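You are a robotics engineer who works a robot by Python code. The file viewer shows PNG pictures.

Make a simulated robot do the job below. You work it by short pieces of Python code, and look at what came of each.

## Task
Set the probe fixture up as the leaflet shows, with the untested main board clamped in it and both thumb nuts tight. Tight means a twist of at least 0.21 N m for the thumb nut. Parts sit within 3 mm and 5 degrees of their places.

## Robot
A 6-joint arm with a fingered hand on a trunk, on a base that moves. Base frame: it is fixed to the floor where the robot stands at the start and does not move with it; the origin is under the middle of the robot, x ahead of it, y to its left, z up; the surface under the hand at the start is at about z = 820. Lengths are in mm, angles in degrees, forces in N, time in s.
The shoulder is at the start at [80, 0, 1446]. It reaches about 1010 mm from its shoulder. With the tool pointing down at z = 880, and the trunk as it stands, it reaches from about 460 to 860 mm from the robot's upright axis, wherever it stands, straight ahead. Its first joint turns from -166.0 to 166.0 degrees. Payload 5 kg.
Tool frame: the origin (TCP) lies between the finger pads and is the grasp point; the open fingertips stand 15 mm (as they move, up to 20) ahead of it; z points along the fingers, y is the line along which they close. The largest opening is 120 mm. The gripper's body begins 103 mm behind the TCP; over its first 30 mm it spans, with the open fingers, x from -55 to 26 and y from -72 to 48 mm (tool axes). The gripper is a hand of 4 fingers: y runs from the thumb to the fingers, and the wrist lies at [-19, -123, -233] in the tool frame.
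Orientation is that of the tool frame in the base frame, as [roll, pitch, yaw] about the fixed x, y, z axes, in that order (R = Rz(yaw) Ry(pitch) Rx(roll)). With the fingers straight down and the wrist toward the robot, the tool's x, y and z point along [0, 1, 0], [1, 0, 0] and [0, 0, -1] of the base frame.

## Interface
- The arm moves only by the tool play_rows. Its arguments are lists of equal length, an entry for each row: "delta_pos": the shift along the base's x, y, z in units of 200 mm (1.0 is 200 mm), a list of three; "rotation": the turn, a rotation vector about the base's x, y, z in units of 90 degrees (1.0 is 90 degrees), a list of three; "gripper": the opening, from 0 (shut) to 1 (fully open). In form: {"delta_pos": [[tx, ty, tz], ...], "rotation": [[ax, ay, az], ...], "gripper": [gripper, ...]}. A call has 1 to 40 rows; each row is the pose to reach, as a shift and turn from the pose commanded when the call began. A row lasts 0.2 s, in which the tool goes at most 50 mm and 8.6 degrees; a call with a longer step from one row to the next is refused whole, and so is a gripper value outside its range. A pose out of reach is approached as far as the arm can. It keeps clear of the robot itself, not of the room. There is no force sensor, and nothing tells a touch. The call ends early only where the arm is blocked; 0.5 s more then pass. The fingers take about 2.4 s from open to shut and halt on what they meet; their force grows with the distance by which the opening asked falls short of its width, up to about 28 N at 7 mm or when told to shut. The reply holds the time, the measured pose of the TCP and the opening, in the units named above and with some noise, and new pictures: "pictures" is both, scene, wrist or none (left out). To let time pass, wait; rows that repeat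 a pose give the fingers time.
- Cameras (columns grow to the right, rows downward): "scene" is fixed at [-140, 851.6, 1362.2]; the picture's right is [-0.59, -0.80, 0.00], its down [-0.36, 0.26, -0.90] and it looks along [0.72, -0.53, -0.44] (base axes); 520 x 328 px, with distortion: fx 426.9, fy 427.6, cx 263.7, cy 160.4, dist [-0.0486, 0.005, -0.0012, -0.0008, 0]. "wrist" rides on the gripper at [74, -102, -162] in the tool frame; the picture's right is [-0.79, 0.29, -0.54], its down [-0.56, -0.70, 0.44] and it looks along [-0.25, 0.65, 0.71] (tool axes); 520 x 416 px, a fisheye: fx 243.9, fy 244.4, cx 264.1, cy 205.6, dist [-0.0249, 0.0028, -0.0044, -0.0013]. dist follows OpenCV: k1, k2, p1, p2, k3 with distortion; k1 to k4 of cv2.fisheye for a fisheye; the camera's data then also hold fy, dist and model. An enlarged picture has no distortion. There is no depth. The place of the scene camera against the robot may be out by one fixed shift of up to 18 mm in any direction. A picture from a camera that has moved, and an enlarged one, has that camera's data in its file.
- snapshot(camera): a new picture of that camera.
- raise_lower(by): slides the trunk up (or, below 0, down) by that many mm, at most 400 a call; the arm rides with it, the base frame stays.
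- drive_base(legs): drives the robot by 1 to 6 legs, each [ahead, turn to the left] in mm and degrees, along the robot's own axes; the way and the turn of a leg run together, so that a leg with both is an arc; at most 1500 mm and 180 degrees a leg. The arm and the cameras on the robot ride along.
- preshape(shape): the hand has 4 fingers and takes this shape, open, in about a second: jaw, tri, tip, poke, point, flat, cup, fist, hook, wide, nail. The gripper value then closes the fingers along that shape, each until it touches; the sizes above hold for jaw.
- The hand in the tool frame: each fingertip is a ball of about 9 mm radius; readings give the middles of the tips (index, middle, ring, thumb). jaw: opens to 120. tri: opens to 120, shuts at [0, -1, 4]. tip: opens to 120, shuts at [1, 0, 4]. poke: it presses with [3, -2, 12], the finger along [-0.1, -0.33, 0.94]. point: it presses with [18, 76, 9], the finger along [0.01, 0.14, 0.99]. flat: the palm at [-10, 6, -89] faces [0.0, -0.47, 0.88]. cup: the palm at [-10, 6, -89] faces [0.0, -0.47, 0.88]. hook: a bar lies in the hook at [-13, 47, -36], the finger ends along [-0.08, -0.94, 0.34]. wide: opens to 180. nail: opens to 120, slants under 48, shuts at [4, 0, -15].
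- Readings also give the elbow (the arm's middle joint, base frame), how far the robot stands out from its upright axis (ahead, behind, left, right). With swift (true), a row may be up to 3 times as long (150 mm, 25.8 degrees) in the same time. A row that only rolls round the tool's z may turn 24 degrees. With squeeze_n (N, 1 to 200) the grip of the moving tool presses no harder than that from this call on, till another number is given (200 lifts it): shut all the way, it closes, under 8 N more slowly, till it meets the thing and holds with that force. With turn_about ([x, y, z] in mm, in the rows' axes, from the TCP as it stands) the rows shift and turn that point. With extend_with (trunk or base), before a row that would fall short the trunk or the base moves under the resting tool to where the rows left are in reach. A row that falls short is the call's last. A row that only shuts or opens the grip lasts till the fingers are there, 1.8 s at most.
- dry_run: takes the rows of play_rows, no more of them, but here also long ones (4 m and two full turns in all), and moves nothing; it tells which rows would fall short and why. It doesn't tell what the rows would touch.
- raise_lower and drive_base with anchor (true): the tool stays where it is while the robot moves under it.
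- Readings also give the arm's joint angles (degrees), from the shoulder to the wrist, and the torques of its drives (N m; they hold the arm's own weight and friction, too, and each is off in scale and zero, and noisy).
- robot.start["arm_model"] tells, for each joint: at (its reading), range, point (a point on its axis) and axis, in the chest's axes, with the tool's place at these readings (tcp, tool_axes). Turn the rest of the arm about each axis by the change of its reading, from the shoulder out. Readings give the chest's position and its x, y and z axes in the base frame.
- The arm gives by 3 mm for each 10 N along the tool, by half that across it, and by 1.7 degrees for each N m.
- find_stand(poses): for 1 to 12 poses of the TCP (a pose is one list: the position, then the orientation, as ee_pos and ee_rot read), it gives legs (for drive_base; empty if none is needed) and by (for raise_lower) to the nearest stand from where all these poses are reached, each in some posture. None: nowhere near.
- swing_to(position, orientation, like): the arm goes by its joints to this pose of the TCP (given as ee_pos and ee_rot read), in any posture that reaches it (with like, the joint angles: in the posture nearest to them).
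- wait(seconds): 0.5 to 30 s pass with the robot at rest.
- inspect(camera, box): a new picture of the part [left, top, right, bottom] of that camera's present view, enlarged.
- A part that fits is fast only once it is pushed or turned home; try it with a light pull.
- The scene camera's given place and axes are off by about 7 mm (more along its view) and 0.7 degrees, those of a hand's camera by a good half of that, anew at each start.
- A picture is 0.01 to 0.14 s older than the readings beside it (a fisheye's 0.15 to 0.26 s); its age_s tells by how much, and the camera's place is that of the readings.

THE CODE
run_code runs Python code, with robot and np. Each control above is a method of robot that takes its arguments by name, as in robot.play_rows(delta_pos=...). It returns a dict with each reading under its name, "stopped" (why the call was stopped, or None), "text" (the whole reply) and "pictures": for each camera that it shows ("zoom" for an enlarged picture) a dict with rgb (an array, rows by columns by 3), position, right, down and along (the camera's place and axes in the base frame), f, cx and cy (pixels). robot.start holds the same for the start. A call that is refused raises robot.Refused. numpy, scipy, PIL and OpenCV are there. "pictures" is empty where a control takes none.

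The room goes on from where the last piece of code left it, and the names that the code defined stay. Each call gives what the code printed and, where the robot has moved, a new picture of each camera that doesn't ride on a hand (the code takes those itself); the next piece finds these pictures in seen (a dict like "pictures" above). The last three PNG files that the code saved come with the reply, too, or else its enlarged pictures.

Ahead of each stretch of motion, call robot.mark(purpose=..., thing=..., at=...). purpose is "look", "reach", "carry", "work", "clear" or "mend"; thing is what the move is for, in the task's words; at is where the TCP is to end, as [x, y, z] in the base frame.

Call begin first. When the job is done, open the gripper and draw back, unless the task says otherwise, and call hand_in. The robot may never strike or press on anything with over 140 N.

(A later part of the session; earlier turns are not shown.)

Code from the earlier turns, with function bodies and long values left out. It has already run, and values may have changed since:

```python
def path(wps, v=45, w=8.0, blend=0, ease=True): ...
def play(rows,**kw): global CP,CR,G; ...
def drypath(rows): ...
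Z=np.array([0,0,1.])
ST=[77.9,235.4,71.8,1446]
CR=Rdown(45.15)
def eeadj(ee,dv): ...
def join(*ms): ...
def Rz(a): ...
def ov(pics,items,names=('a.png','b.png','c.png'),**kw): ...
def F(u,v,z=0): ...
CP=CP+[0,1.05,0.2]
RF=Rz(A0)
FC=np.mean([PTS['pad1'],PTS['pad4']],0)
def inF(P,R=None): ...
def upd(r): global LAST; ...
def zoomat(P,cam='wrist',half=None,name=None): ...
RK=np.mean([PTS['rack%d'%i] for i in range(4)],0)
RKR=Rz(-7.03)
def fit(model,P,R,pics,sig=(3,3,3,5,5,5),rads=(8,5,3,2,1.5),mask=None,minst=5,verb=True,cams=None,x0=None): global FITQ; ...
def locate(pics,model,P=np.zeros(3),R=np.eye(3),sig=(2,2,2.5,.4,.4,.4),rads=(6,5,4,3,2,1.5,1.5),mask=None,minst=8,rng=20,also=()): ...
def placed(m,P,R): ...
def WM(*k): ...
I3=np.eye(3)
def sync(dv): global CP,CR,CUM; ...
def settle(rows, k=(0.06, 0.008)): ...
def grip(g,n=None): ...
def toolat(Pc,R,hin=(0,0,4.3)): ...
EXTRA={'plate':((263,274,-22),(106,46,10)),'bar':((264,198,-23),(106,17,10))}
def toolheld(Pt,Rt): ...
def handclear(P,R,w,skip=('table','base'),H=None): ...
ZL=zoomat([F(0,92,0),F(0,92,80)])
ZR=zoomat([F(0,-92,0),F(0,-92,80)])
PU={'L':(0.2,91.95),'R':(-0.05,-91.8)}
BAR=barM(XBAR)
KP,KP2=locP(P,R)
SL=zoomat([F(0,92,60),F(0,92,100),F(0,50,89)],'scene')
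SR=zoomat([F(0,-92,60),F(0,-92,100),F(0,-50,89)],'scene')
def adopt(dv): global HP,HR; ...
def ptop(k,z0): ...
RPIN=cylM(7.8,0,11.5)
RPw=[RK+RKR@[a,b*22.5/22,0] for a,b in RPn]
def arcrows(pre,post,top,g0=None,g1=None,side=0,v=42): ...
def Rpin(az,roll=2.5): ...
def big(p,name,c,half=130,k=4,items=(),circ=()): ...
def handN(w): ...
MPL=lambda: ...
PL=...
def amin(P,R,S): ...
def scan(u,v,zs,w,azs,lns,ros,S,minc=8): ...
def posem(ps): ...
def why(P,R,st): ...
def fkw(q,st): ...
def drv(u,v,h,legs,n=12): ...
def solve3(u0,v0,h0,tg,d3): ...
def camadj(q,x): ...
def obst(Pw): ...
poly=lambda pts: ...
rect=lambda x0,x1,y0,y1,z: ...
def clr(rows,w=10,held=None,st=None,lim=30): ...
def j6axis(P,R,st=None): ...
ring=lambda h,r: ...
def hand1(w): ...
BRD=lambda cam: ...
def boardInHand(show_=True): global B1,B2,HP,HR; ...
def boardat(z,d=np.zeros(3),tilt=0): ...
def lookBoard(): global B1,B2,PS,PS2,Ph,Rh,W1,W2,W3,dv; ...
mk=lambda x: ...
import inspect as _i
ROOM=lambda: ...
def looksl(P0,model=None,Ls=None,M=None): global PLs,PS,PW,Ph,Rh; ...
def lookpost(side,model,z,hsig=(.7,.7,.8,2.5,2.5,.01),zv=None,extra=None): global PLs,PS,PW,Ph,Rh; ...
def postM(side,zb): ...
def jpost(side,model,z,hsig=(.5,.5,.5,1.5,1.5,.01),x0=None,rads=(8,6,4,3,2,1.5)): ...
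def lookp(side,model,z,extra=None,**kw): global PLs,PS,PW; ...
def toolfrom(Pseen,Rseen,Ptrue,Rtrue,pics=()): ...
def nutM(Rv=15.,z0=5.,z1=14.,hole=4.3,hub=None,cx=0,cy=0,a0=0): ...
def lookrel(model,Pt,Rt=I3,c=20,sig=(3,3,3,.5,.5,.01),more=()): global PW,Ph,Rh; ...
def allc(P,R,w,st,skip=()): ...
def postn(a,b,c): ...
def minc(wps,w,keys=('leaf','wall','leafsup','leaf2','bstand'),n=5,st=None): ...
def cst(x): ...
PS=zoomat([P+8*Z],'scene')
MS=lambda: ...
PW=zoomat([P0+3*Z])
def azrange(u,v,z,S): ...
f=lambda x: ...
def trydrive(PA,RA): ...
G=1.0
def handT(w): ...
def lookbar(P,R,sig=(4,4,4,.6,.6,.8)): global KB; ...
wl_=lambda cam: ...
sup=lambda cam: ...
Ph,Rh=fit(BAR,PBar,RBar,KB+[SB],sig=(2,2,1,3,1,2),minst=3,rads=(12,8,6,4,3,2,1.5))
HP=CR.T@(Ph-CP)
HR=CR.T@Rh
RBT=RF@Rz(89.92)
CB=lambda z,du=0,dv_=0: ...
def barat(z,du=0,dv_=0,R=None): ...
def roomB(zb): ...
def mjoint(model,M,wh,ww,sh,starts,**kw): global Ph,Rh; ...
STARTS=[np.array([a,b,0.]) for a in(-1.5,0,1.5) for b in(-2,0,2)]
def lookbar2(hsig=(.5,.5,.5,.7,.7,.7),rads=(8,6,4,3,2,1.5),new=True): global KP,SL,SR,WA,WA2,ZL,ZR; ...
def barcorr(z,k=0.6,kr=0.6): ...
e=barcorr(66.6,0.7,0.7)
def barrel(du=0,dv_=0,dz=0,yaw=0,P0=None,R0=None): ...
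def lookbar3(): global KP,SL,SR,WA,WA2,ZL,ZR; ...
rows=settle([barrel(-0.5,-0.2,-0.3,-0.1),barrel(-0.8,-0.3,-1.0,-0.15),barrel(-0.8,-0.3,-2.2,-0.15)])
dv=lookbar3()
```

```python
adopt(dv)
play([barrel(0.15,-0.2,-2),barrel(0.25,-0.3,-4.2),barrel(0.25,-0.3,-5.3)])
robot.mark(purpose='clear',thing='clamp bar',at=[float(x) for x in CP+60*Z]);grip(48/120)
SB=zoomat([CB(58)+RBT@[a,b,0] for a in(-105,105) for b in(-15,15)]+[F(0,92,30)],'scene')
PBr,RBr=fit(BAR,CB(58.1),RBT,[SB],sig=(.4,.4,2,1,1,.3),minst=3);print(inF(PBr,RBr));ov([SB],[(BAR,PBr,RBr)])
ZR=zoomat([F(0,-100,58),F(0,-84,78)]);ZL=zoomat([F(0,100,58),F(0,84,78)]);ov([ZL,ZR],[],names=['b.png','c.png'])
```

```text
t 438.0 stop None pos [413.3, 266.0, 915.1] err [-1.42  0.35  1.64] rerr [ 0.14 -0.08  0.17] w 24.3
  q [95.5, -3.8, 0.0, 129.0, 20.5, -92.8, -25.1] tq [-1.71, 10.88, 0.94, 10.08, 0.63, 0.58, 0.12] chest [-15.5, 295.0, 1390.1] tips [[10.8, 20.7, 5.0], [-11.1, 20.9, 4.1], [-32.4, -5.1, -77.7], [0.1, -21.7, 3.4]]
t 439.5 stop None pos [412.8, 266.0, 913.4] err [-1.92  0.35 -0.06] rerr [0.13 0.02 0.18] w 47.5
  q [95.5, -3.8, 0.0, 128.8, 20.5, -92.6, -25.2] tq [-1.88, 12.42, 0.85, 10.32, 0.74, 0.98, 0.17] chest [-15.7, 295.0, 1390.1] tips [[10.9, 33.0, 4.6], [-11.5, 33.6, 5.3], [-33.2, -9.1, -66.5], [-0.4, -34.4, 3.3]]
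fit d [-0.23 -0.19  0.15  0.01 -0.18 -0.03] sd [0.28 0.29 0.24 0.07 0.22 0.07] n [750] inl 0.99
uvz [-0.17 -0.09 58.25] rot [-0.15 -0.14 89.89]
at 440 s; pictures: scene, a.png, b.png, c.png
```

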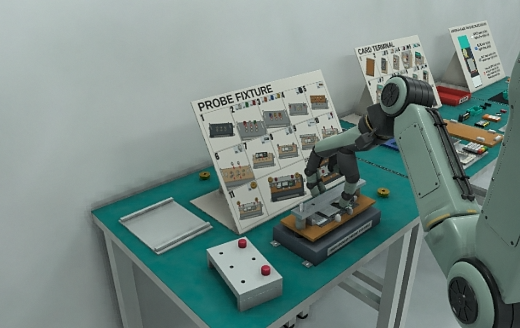

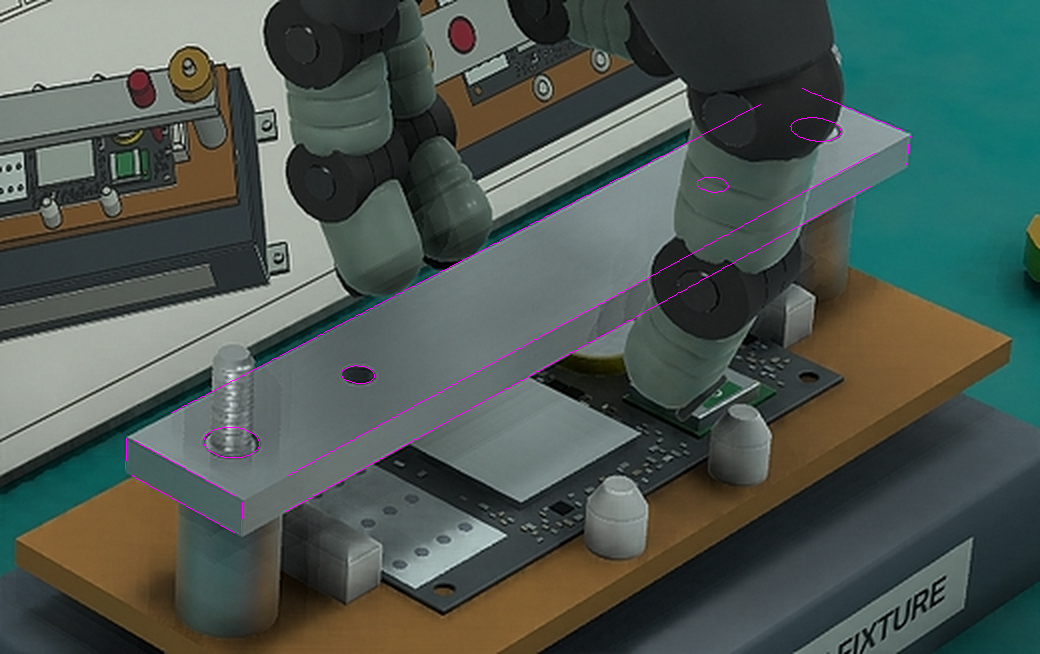

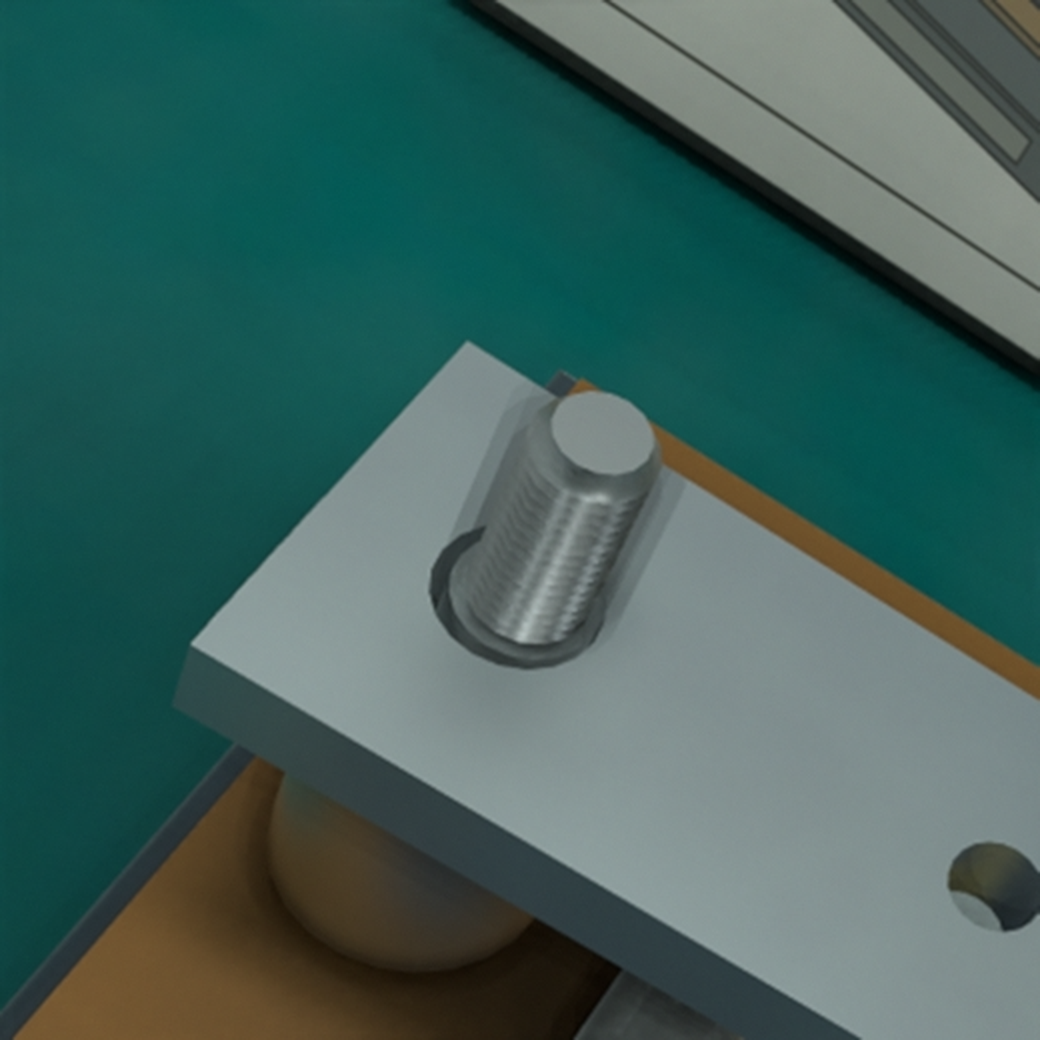

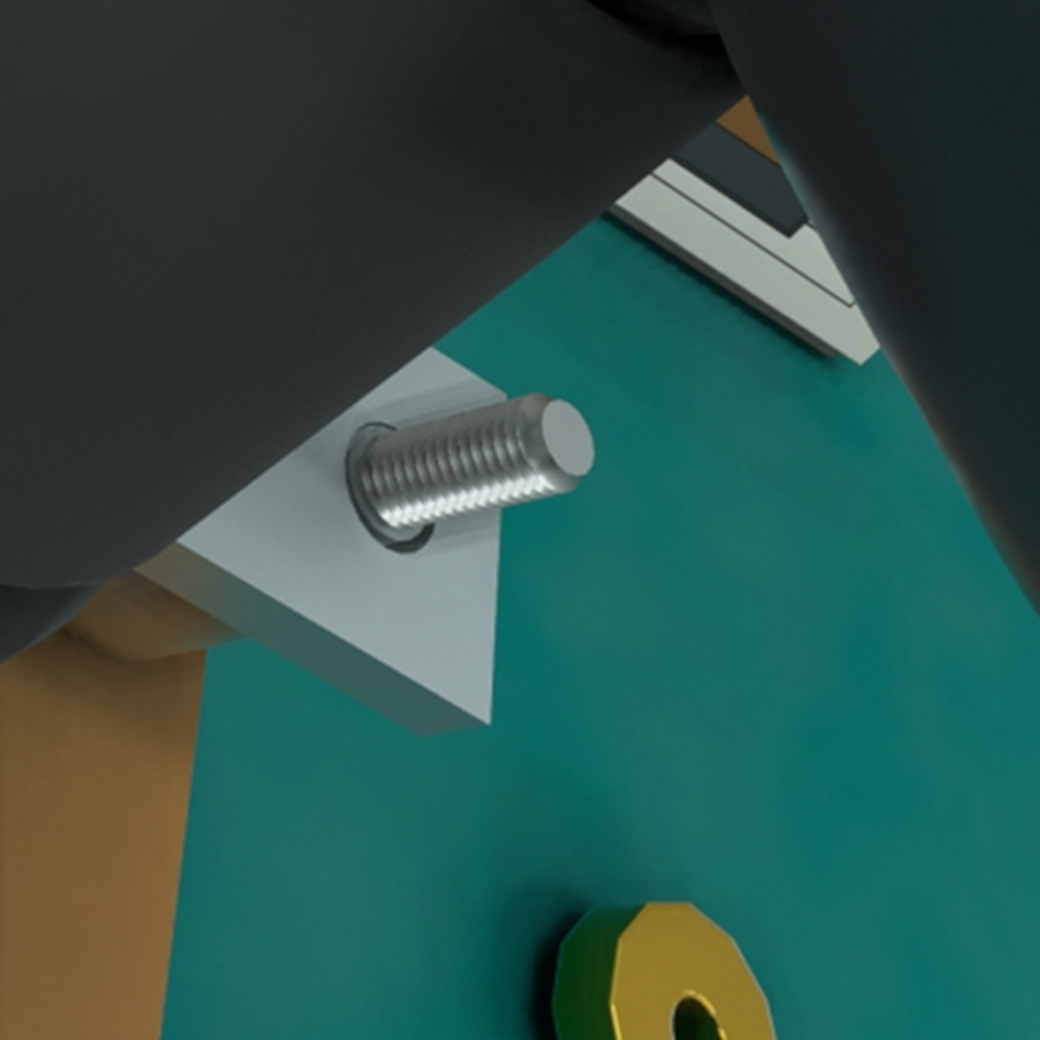

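```python
import linecache,re
ks=sorted([k for k in linecache.cache if re.fullmatch(r'code\d+',str(k))],key=lambda s:int(s[4:]))
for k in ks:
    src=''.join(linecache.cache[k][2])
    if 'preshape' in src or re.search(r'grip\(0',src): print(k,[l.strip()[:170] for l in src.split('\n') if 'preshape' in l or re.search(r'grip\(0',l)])
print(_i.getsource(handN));print([np.round(L[[0,-1]],1).tolist() for L in RPIN(np.array([50,300,300.]))])
```

```text
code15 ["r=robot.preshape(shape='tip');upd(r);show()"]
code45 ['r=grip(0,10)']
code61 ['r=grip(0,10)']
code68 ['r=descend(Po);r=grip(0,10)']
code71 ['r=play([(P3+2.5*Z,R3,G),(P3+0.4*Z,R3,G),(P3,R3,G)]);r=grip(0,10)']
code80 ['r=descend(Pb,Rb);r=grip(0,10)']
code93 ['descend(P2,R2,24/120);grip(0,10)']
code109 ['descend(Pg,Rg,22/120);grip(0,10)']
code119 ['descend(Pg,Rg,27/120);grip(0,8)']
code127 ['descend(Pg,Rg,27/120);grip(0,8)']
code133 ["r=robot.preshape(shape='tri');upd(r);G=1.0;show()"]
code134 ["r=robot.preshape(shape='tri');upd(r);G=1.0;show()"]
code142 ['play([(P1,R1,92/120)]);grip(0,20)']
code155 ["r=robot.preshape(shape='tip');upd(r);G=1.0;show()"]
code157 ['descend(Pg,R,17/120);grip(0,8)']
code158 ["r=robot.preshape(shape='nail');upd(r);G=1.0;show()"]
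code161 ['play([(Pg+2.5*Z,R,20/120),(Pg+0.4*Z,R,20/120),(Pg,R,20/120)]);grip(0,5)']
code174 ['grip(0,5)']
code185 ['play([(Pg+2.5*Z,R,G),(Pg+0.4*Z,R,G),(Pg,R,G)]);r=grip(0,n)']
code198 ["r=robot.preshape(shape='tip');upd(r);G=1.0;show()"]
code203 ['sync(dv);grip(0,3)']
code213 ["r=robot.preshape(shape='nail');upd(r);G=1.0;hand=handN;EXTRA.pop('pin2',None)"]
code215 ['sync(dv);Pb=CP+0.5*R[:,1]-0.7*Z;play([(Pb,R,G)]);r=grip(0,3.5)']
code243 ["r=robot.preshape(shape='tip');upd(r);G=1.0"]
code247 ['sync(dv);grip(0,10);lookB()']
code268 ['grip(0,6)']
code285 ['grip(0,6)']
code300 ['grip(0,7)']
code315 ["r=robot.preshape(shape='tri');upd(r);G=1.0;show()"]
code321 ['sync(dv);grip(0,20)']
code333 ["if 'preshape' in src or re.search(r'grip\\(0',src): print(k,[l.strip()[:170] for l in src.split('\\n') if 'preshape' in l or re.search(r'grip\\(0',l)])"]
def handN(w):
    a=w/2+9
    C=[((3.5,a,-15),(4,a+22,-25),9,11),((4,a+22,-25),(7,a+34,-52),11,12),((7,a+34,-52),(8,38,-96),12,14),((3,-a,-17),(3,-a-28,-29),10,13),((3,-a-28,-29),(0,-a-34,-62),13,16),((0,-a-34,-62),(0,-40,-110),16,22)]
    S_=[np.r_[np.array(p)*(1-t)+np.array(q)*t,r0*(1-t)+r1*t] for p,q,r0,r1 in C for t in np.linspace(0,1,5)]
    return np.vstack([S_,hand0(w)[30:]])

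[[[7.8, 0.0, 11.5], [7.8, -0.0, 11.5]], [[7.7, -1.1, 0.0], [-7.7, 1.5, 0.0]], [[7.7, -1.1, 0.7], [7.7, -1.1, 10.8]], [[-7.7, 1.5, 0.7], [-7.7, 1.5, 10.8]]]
at 440 s; pictures: none, as the robot has not moved
```

```python
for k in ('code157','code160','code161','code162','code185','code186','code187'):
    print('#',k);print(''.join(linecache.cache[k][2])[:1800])
ZP=[zoomat([p+5*Z]) for p in RPw];ZRk=zoomat([RK+RKR@[a,b,z] for a in(-70,70) for b in(-42,42) for z in(0,-40)])
ov([ZRk],[(WM('rack'),np.zeros(3),I3)]+[(RPIN,p,I3) for p in RPw])
SRk=zoomat([RK+RKR@[a,b,z] for a in(-70,70) for b in(-42,42) for z in(12,-40)],'scene');ov([SRk],[(WM('rack'),np.zeros(3),I3)]+[(RPIN,p,I3) for p in RPw],names=['b.png'])
```

```text
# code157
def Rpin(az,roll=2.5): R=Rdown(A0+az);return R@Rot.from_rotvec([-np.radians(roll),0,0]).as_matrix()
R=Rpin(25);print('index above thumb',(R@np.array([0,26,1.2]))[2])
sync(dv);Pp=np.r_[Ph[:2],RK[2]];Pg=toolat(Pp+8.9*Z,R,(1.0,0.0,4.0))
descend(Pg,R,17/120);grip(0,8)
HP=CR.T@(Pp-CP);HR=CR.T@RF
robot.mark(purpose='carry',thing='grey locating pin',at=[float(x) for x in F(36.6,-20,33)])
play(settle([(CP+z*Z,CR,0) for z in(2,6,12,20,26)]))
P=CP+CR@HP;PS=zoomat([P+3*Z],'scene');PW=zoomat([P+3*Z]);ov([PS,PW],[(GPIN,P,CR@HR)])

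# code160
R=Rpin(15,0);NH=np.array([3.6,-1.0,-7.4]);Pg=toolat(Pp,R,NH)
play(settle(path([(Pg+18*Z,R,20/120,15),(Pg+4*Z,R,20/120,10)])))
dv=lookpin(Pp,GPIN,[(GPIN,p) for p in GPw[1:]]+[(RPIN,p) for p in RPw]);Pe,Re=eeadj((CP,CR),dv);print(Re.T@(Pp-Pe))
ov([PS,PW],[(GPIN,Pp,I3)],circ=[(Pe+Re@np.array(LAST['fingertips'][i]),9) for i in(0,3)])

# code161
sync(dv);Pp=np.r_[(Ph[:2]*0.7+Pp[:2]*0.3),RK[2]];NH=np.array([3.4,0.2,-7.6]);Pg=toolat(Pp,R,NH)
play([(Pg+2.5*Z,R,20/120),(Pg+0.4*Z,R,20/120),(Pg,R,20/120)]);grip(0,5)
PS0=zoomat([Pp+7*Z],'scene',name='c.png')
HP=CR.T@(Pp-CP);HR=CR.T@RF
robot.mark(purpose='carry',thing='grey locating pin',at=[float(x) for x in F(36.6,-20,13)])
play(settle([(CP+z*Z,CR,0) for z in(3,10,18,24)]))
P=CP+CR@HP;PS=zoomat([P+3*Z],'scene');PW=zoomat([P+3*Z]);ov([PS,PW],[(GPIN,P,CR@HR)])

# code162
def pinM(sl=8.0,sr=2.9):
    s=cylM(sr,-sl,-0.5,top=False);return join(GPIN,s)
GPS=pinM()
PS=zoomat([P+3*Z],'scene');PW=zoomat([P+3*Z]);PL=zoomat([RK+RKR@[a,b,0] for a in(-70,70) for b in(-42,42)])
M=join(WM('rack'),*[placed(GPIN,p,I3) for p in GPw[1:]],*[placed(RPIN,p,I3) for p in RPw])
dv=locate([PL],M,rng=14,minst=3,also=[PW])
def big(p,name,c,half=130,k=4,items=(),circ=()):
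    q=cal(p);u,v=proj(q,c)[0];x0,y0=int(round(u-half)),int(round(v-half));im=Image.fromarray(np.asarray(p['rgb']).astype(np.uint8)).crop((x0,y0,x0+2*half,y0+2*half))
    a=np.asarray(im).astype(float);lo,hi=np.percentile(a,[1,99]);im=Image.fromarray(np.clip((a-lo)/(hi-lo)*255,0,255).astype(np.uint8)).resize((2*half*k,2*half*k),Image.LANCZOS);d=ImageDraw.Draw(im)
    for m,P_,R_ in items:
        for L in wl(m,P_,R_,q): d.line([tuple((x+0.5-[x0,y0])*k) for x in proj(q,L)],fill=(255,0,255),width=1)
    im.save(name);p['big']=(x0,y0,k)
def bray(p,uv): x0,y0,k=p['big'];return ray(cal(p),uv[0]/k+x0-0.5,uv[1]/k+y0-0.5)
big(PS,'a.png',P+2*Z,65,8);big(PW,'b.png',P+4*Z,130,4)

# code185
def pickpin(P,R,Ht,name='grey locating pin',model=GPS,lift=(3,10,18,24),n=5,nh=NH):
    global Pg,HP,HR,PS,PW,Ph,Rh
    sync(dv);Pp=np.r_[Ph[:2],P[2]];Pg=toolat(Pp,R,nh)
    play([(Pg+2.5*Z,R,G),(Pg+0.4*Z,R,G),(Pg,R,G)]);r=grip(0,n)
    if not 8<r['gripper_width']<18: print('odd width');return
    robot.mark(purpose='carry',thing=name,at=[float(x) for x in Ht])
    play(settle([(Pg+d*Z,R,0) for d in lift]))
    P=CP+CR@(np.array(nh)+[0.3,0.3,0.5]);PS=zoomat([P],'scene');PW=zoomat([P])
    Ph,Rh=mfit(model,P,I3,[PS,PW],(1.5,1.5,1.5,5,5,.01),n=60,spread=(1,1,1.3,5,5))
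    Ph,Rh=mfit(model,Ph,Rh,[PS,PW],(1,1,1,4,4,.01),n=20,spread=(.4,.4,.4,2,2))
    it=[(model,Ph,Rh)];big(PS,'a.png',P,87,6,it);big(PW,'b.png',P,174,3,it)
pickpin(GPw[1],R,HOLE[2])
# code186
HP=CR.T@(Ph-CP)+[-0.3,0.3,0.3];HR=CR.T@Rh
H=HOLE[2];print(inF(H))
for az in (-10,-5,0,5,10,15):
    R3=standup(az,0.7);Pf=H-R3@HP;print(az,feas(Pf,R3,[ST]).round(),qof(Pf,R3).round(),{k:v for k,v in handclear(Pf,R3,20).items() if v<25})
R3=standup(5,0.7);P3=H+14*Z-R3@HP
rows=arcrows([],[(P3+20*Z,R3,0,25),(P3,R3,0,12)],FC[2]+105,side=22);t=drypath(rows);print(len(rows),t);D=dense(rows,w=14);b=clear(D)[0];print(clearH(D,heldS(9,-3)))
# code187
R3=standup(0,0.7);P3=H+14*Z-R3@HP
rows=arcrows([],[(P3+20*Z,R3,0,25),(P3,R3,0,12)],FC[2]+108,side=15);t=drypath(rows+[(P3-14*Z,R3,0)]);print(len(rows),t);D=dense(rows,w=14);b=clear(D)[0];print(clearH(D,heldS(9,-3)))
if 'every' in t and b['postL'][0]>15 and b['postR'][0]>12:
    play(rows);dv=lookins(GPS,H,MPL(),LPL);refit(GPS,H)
at 440 s; pictures: a.png, b.png
```

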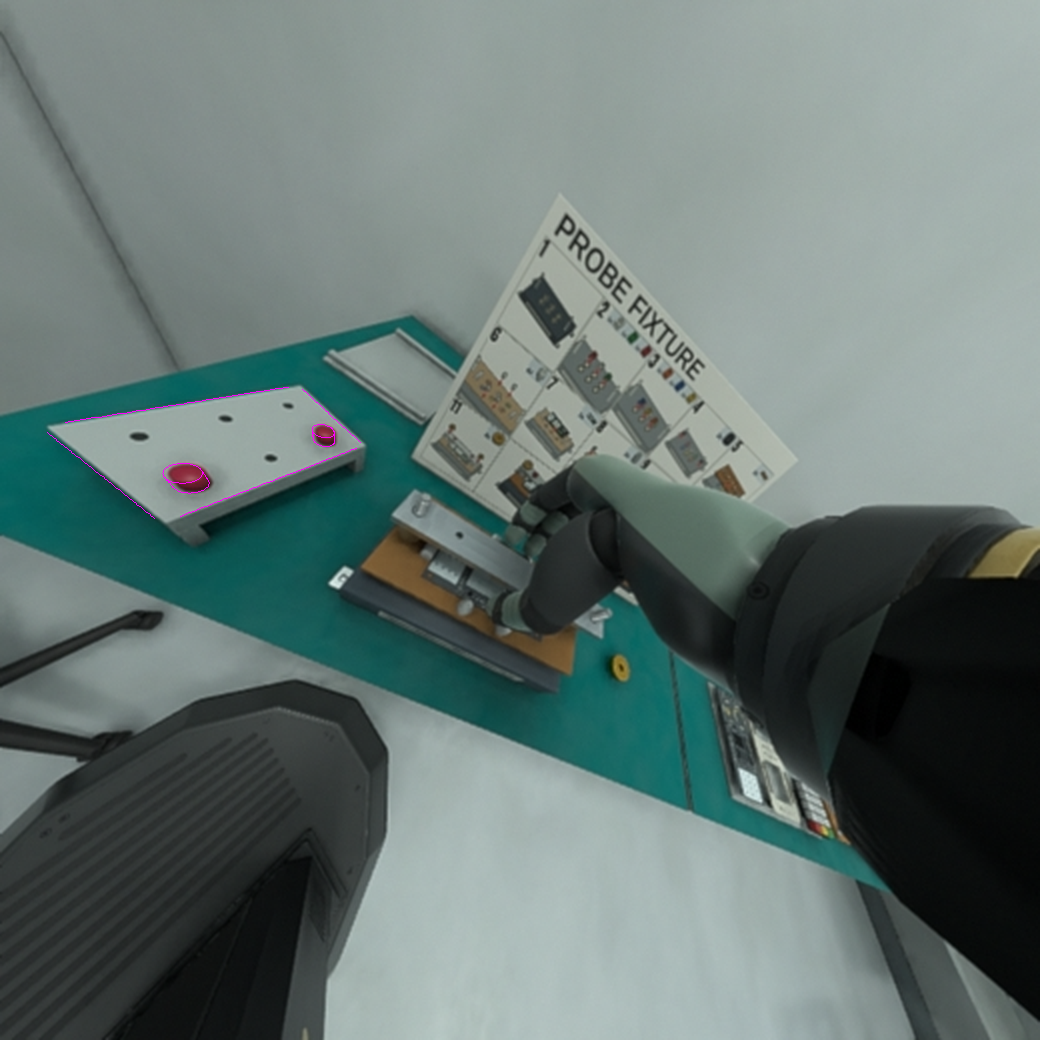

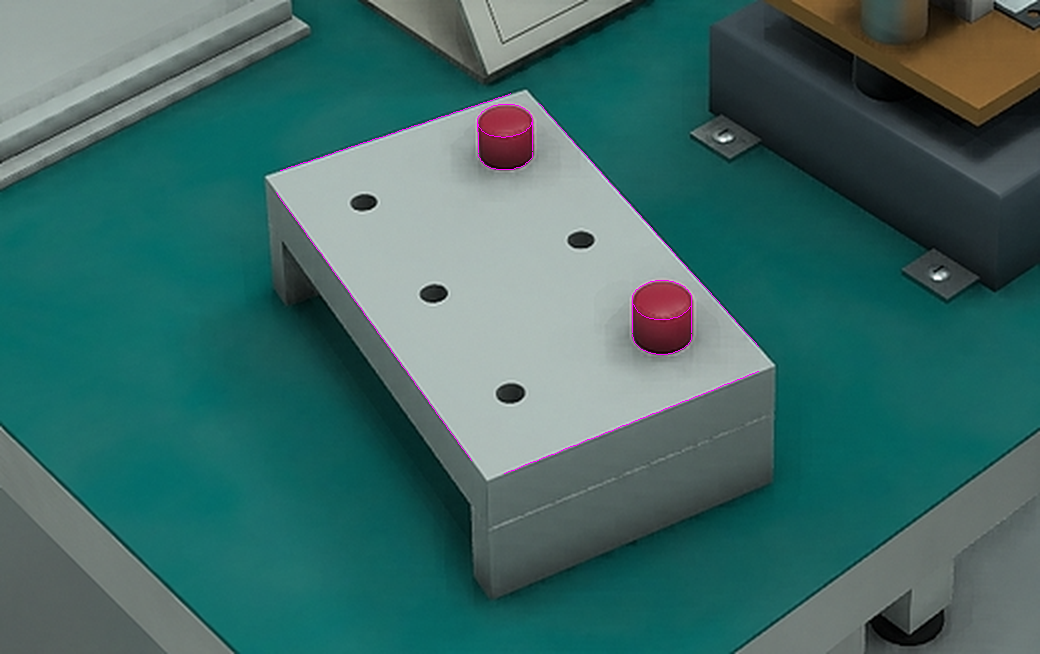

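```python
EXTRA['barF']=((0,0,54.2),(15,105,4))
Ra=Rpin(15,2.0);TP=np.array([1.0,0.0,4.0]);Pga=toolat(RPw[0]+8.9*Z,Ra,TP)
rows=arcrows([(CP+22*Z,CR,G,20)],[(Pga+55*Z,Ra,G,40)],FC[2]+125,side=0)[:-2];rows[-1]=(Pga+55*Z,Ra,G)
clr(rows,w=48);t=drypath(rows+[(Pga,Ra,G)]);print(len(rows),t,[tuple((RF.T@(r_[0]-FC)).round().astype(int).tolist()) for r_ in rows])
hand=hand1;print({k:v for k,v in handclear(Pga+55*Z,Ra,120).items() if v<50},why(Pga,Ra,ST))
```

```text
{'postL': (28.1, 4, 15), 'plateF': (29.3, 0, 15), 'pinF0': (16.3, 0, 30), 'pinF1': (16.8, 0, 0), 'pinF2': (20.1, 0, 15), 'pinF3': (17.8, 0, 15), 'boardF': (23.0, 0, 15), 'barF': (8.4, 0, 30)}
8 every row is in reach [(-1, 1, 69), (1, 9, 94), (9, 42, 116), (18, 82, 124), (27, 123, 123), (36, 162, 114), (43, 195, 92), (45, 205, 75)]
{'pin5': 49.8} table 89@0 q[ 61  -6 124   9 -79 -12]
at 440 s; pictures: scene
```

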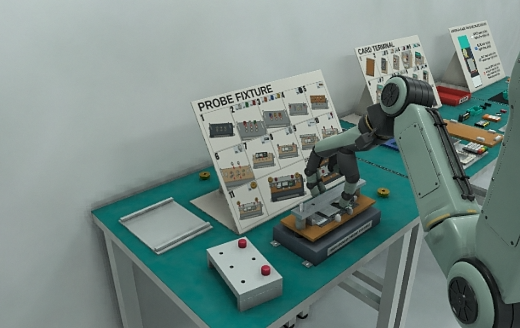

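```python
robot.mark(purpose='reach',thing='first red push pin',at=[float(x) for x in Pga])
play(rows)
r=robot.preshape(shape='tip');upd(r);G=1.0
play(settle(path([(Pga+18*Z,Ra,30/120,15),(Pga+4*Z,Ra,28/120,8)])))
def lookred(P,others):
    global PS,PW,PL,Ph,Rh
    PS=zoomat([P+7*Z],'scene');PW=zoomat([P+7*Z]);PL=zoomat([RK+RKR@[a,b,0] for a in(-70,70) for b in(-42,42)])
    M=join(WM('rack'),*[placed(RPIN,p,I3) for p in others])
    dv=locate([PL,PW],join(M,placed(RPIN,P,I3)),rng=14,minst=3,rads=(8,6,4,3,2,1.5,1.5))
    Ph,Rh=fit(RPIN,P,I3,[PW,PS],sig=(.6,.6,.2,.01,.01,.01),minst=2.5,rads=(4,3,2,1.5));Pe,Re=eeadj((CP,CR),dv);print(inF(Ph),Ph-P,'pinch pt in tool',Re.T@(Ph+8.9*Z-Pe))
    big(PS,'a.png',P+7*Z,130,3,[(RPIN,Ph,Rh)]);big(PW,'b.png',P+7*Z,200,2,[(RPIN,Ph,Rh)]);ov([PL],[(M,np.zeros(3),I3)],names=['c.png']);return dv
dv=lookred(RPw[0],[RPw[1]])
```

```text
t 441.6 stop None pos [436.1, 474.0, 929.0] err [-3.64  1.18 -0.48] rerr [-0.07  0.19 -0.04] w 47.7
  q [61.0, -3.0, 0.0, 130.6, 8.3, -89.5, -10.7] tq [-1.65, 11.8, 0.71, 10.81, 0.45, 1.24, 0.12] chest [-15.7, 294.9, 1390.1] tips [[10.9, 33.0, 4.6], [-11.5, 33.6, 5.3], [-33.2, -9.1, -66.5], [-0.4, -34.4, 3.3]]
t 445.9 stop None pos [437.8, 470.0, 879.3] err [-1.94 -2.82  0.82] rerr [ 0.   -0.   -0.04] w 26.5
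  q [61.3, -6.4, 0.0, 124.6, 8.7, -80.2, -12.3] tq [-1.9, 10.94, 0.92, 11.16, 0.39, 1.17, 0.19] chest [-15.7, 295.0, 1390.1] tips [[1.2, 23.0, 4.7], [-10.7, -4.0, -55.9], [-33.2, -9.1, -66.5], [0.0, -24.1, 3.5]]
tool true-cmd [-1.87 -0.1   1.1  -0.19  0.01 -0.02] sd [0.07 0.08 0.16 0.19 0.16 0.06] n [460, 126] inl 0.86
fit d [-0.23  0.04 -0.02  0.   -0.    0.  ] sd [0.15 0.08 0.16 0.01 0.01 0.01] n [100, 121] inl 0.87
uvz [ 45.04 205.76   6.76] [-0.23  0.04 -0.02] pinch pt in tool [0.57 1.42 9.17]
at 446 s; pictures: scene, a.png, b.png, c.png
```

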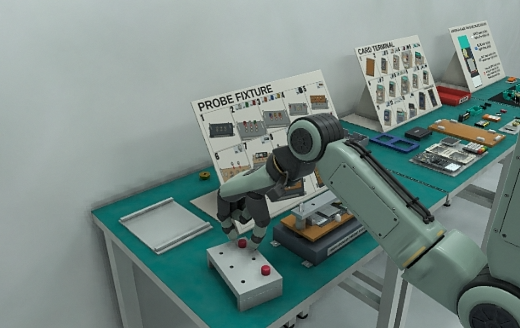

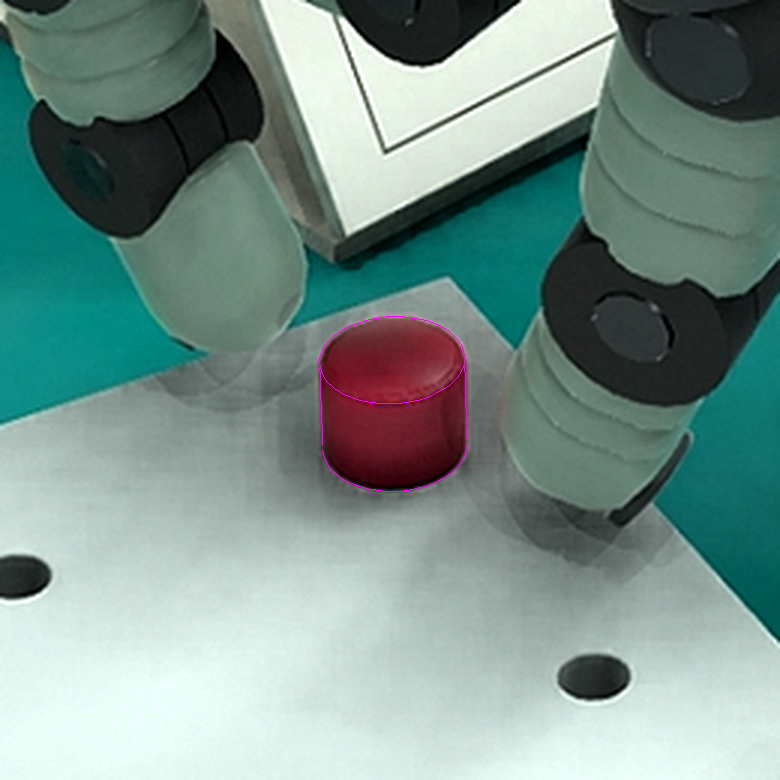

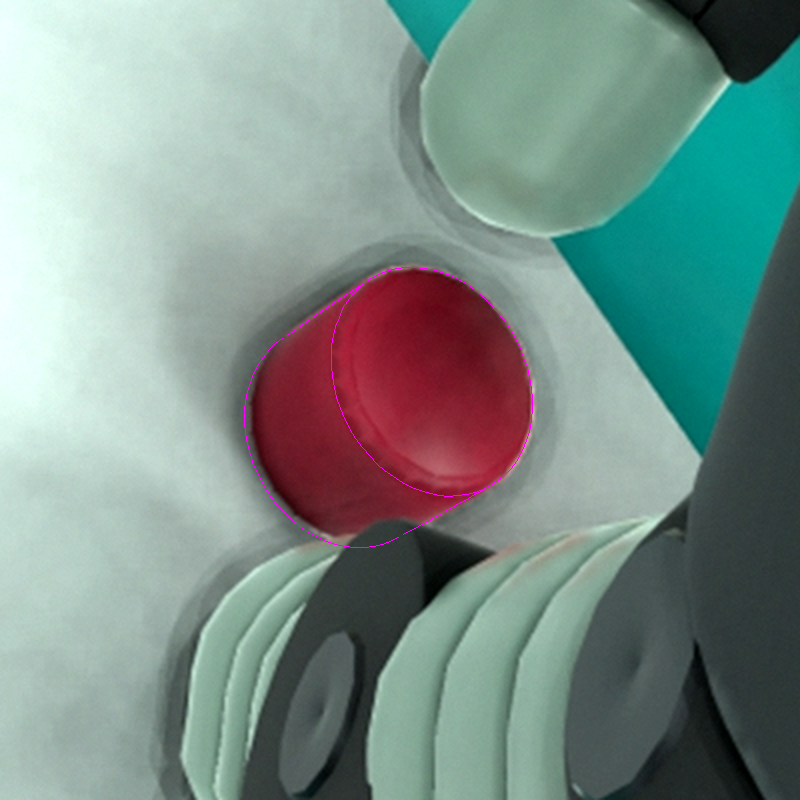

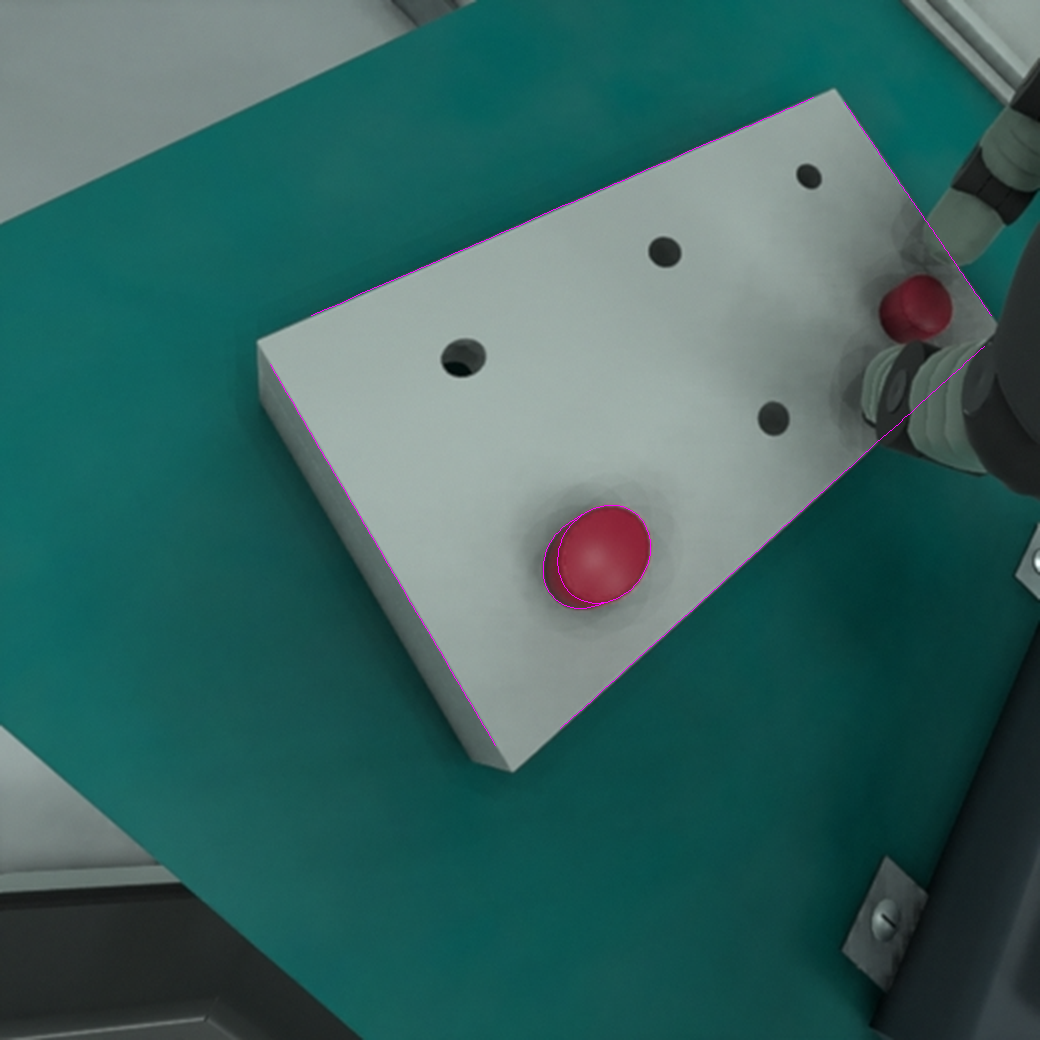

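```python
sync(dv);Pp=np.r_[Ph[:2],RPw[0][2]];TP=np.array([0.9,-0.3,4.0]);Pg=toolat(Pp+9.0*Z,CR,TP);Pg[:2]=CP[:2]+0.8*(Pg[:2]-CP[:2])
play(settle([(Pg+2.5*Z,CR,24/120),(Pg,CR,22/120)]))
dv=lookred(Pp,[RPw[1]])
```

```text
t 447.2 stop None pos [439.5, 473.2, 876.8] err [0.13 0.2  2.21] rerr [ 0.19 -0.01 -0.02] w 23.3
  q [61.2, -6.2, 0.0, 123.9, 8.6, -79.7, -12.3] tq [-2.11, 9.61, 0.71, 8.78, 0.25, 0.45, 0.11] chest [-16.3, 294.7, 1390.1] tips [[1.7, 19.8, 4.4], [-10.5, -3.9, -55.7], [-34.1, -8.8, -64.6], [-0.1, -19.0, 3.0]]
tool true-cmd [0.55 0.98 1.93 0.08 0.07 0.23] sd [0.08 0.08 0.16 0.21 0.16 0.07] n [424, 93] inl 0.87
fit d [-0.54 -0.02 -0.   -0.    0.   -0.  ] sd [0.18 0.07 0.17 0.01 0.01 0.01] n [71, 103] inl 0.71
uvz [ 44.5  205.79   6.79] [-0.54 -0.02 -0.  ] pinch pt in tool [ 0.28 -1.36  6.  ]
at 447 s; pictures: scene, a.png, b.png, c.png
```

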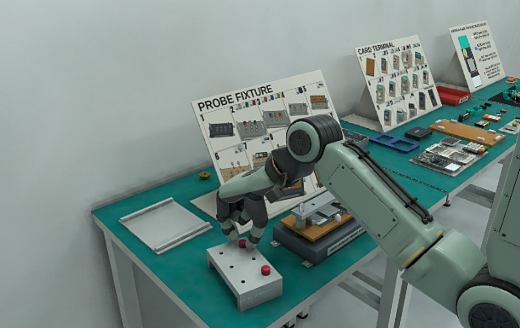

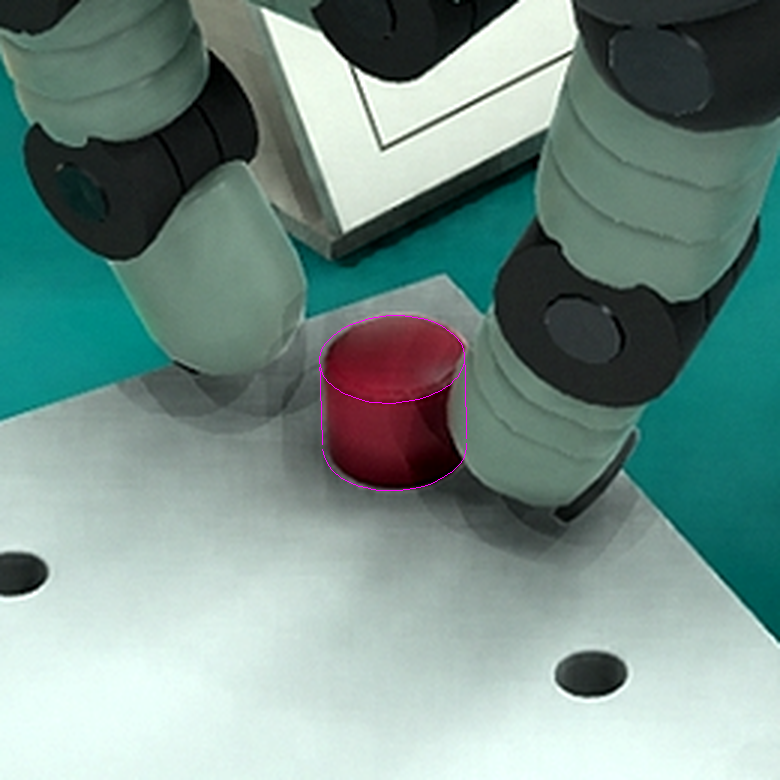

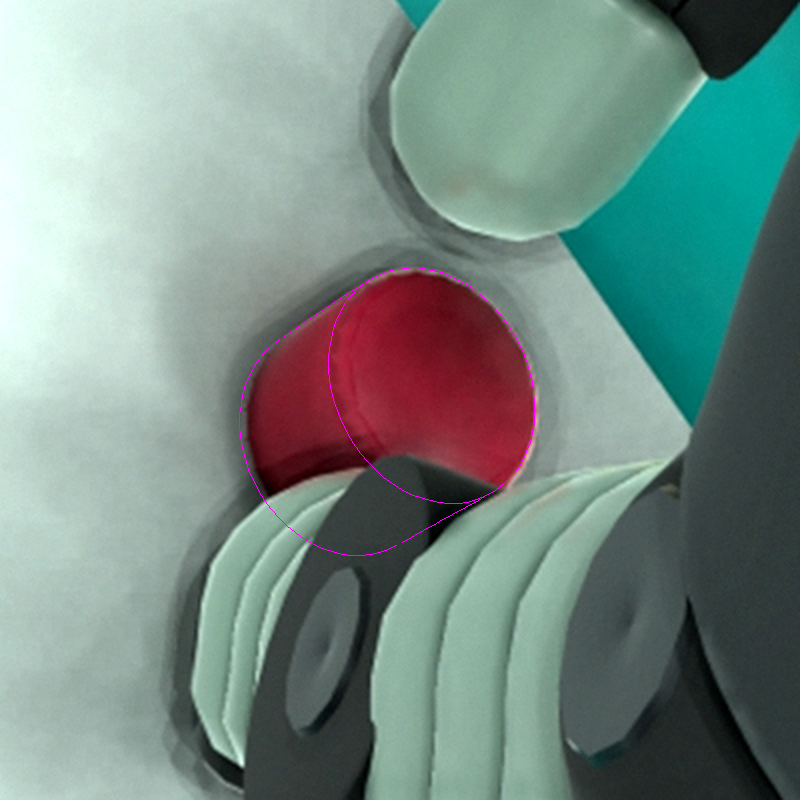

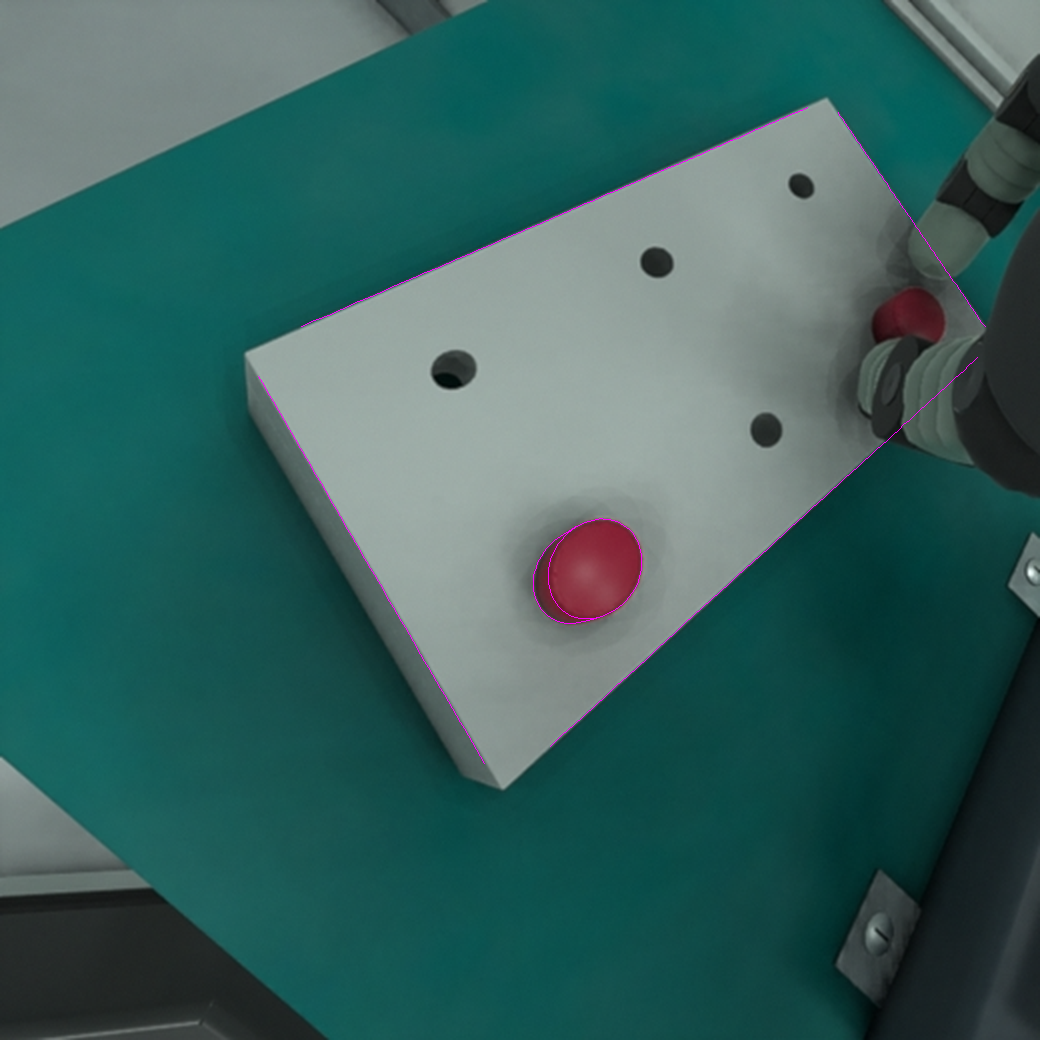

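```python
Pz=CP+1.5*Z-0.3*CR[:,0]-0.3*CR[:,1]
play([(Pz,CR,G)]);grip(0,4)
sync(dv*np.array([1,1,0.2,1,1,1]))
dv=lookred(Pp,[RPw[1]])
```

```text
t 447.7 stop None pos [439.8, 472.8, 877.1] err [0.6  0.19 1.02] rerr [ 0.29  0.02 -0.02] w 22.5
  q [61.3, -6.2, 0.0, 124.0, 8.7, -79.8, -12.3] tq [-1.15, 8.56, 0.67, 9.33, 0.17, 0.56, 0.01] chest [-15.9, 295.0, 1390.1] tips [[1.7, 19.8, 4.4], [-10.5, -3.9, -55.7], [-34.1, -8.8, -64.6], [-0.7, -20.4, 4.0]]
t 449.0 stop None pos [438.7, 472.6, 876.5] err [-0.5  -0.01  0.42] rerr [0.12 0.17 0.08] w 10.7
  q [61.3, -6.2, 0.0, 124.1, 8.7, -80.0, -12.4] tq [-1.83, 10.51, 0.85, 9.09, 0.21, 1.36, 0.1] chest [-16.7, 295.5, 1389.1] tips [[1.5, 13.6, 5.2], [-10.3, -3.7, -60.1], [-33.0, -8.6, -69.4], [0.8, -17.3, 3.8]]
tool true-cmd [-0.99 -0.65  0.81 -0.13  0.1  -0.13] sd [0.07 0.09 0.15 0.2  0.15 0.07] n [410, 80] inl 0.91
fit d [-0.17 -0.36  0.06  0.   -0.    0.  ] sd [0.18 0.09 0.17 0.01 0.01 0.01] n [64, 83] inl 0.81
uvz [ 44.83 205.41   6.85] [-0.17 -0.36  0.06] pinch pt in tool [0.38 0.32 6.75]
at 449 s; pictures: scene, a.png, b.png, c.png
```

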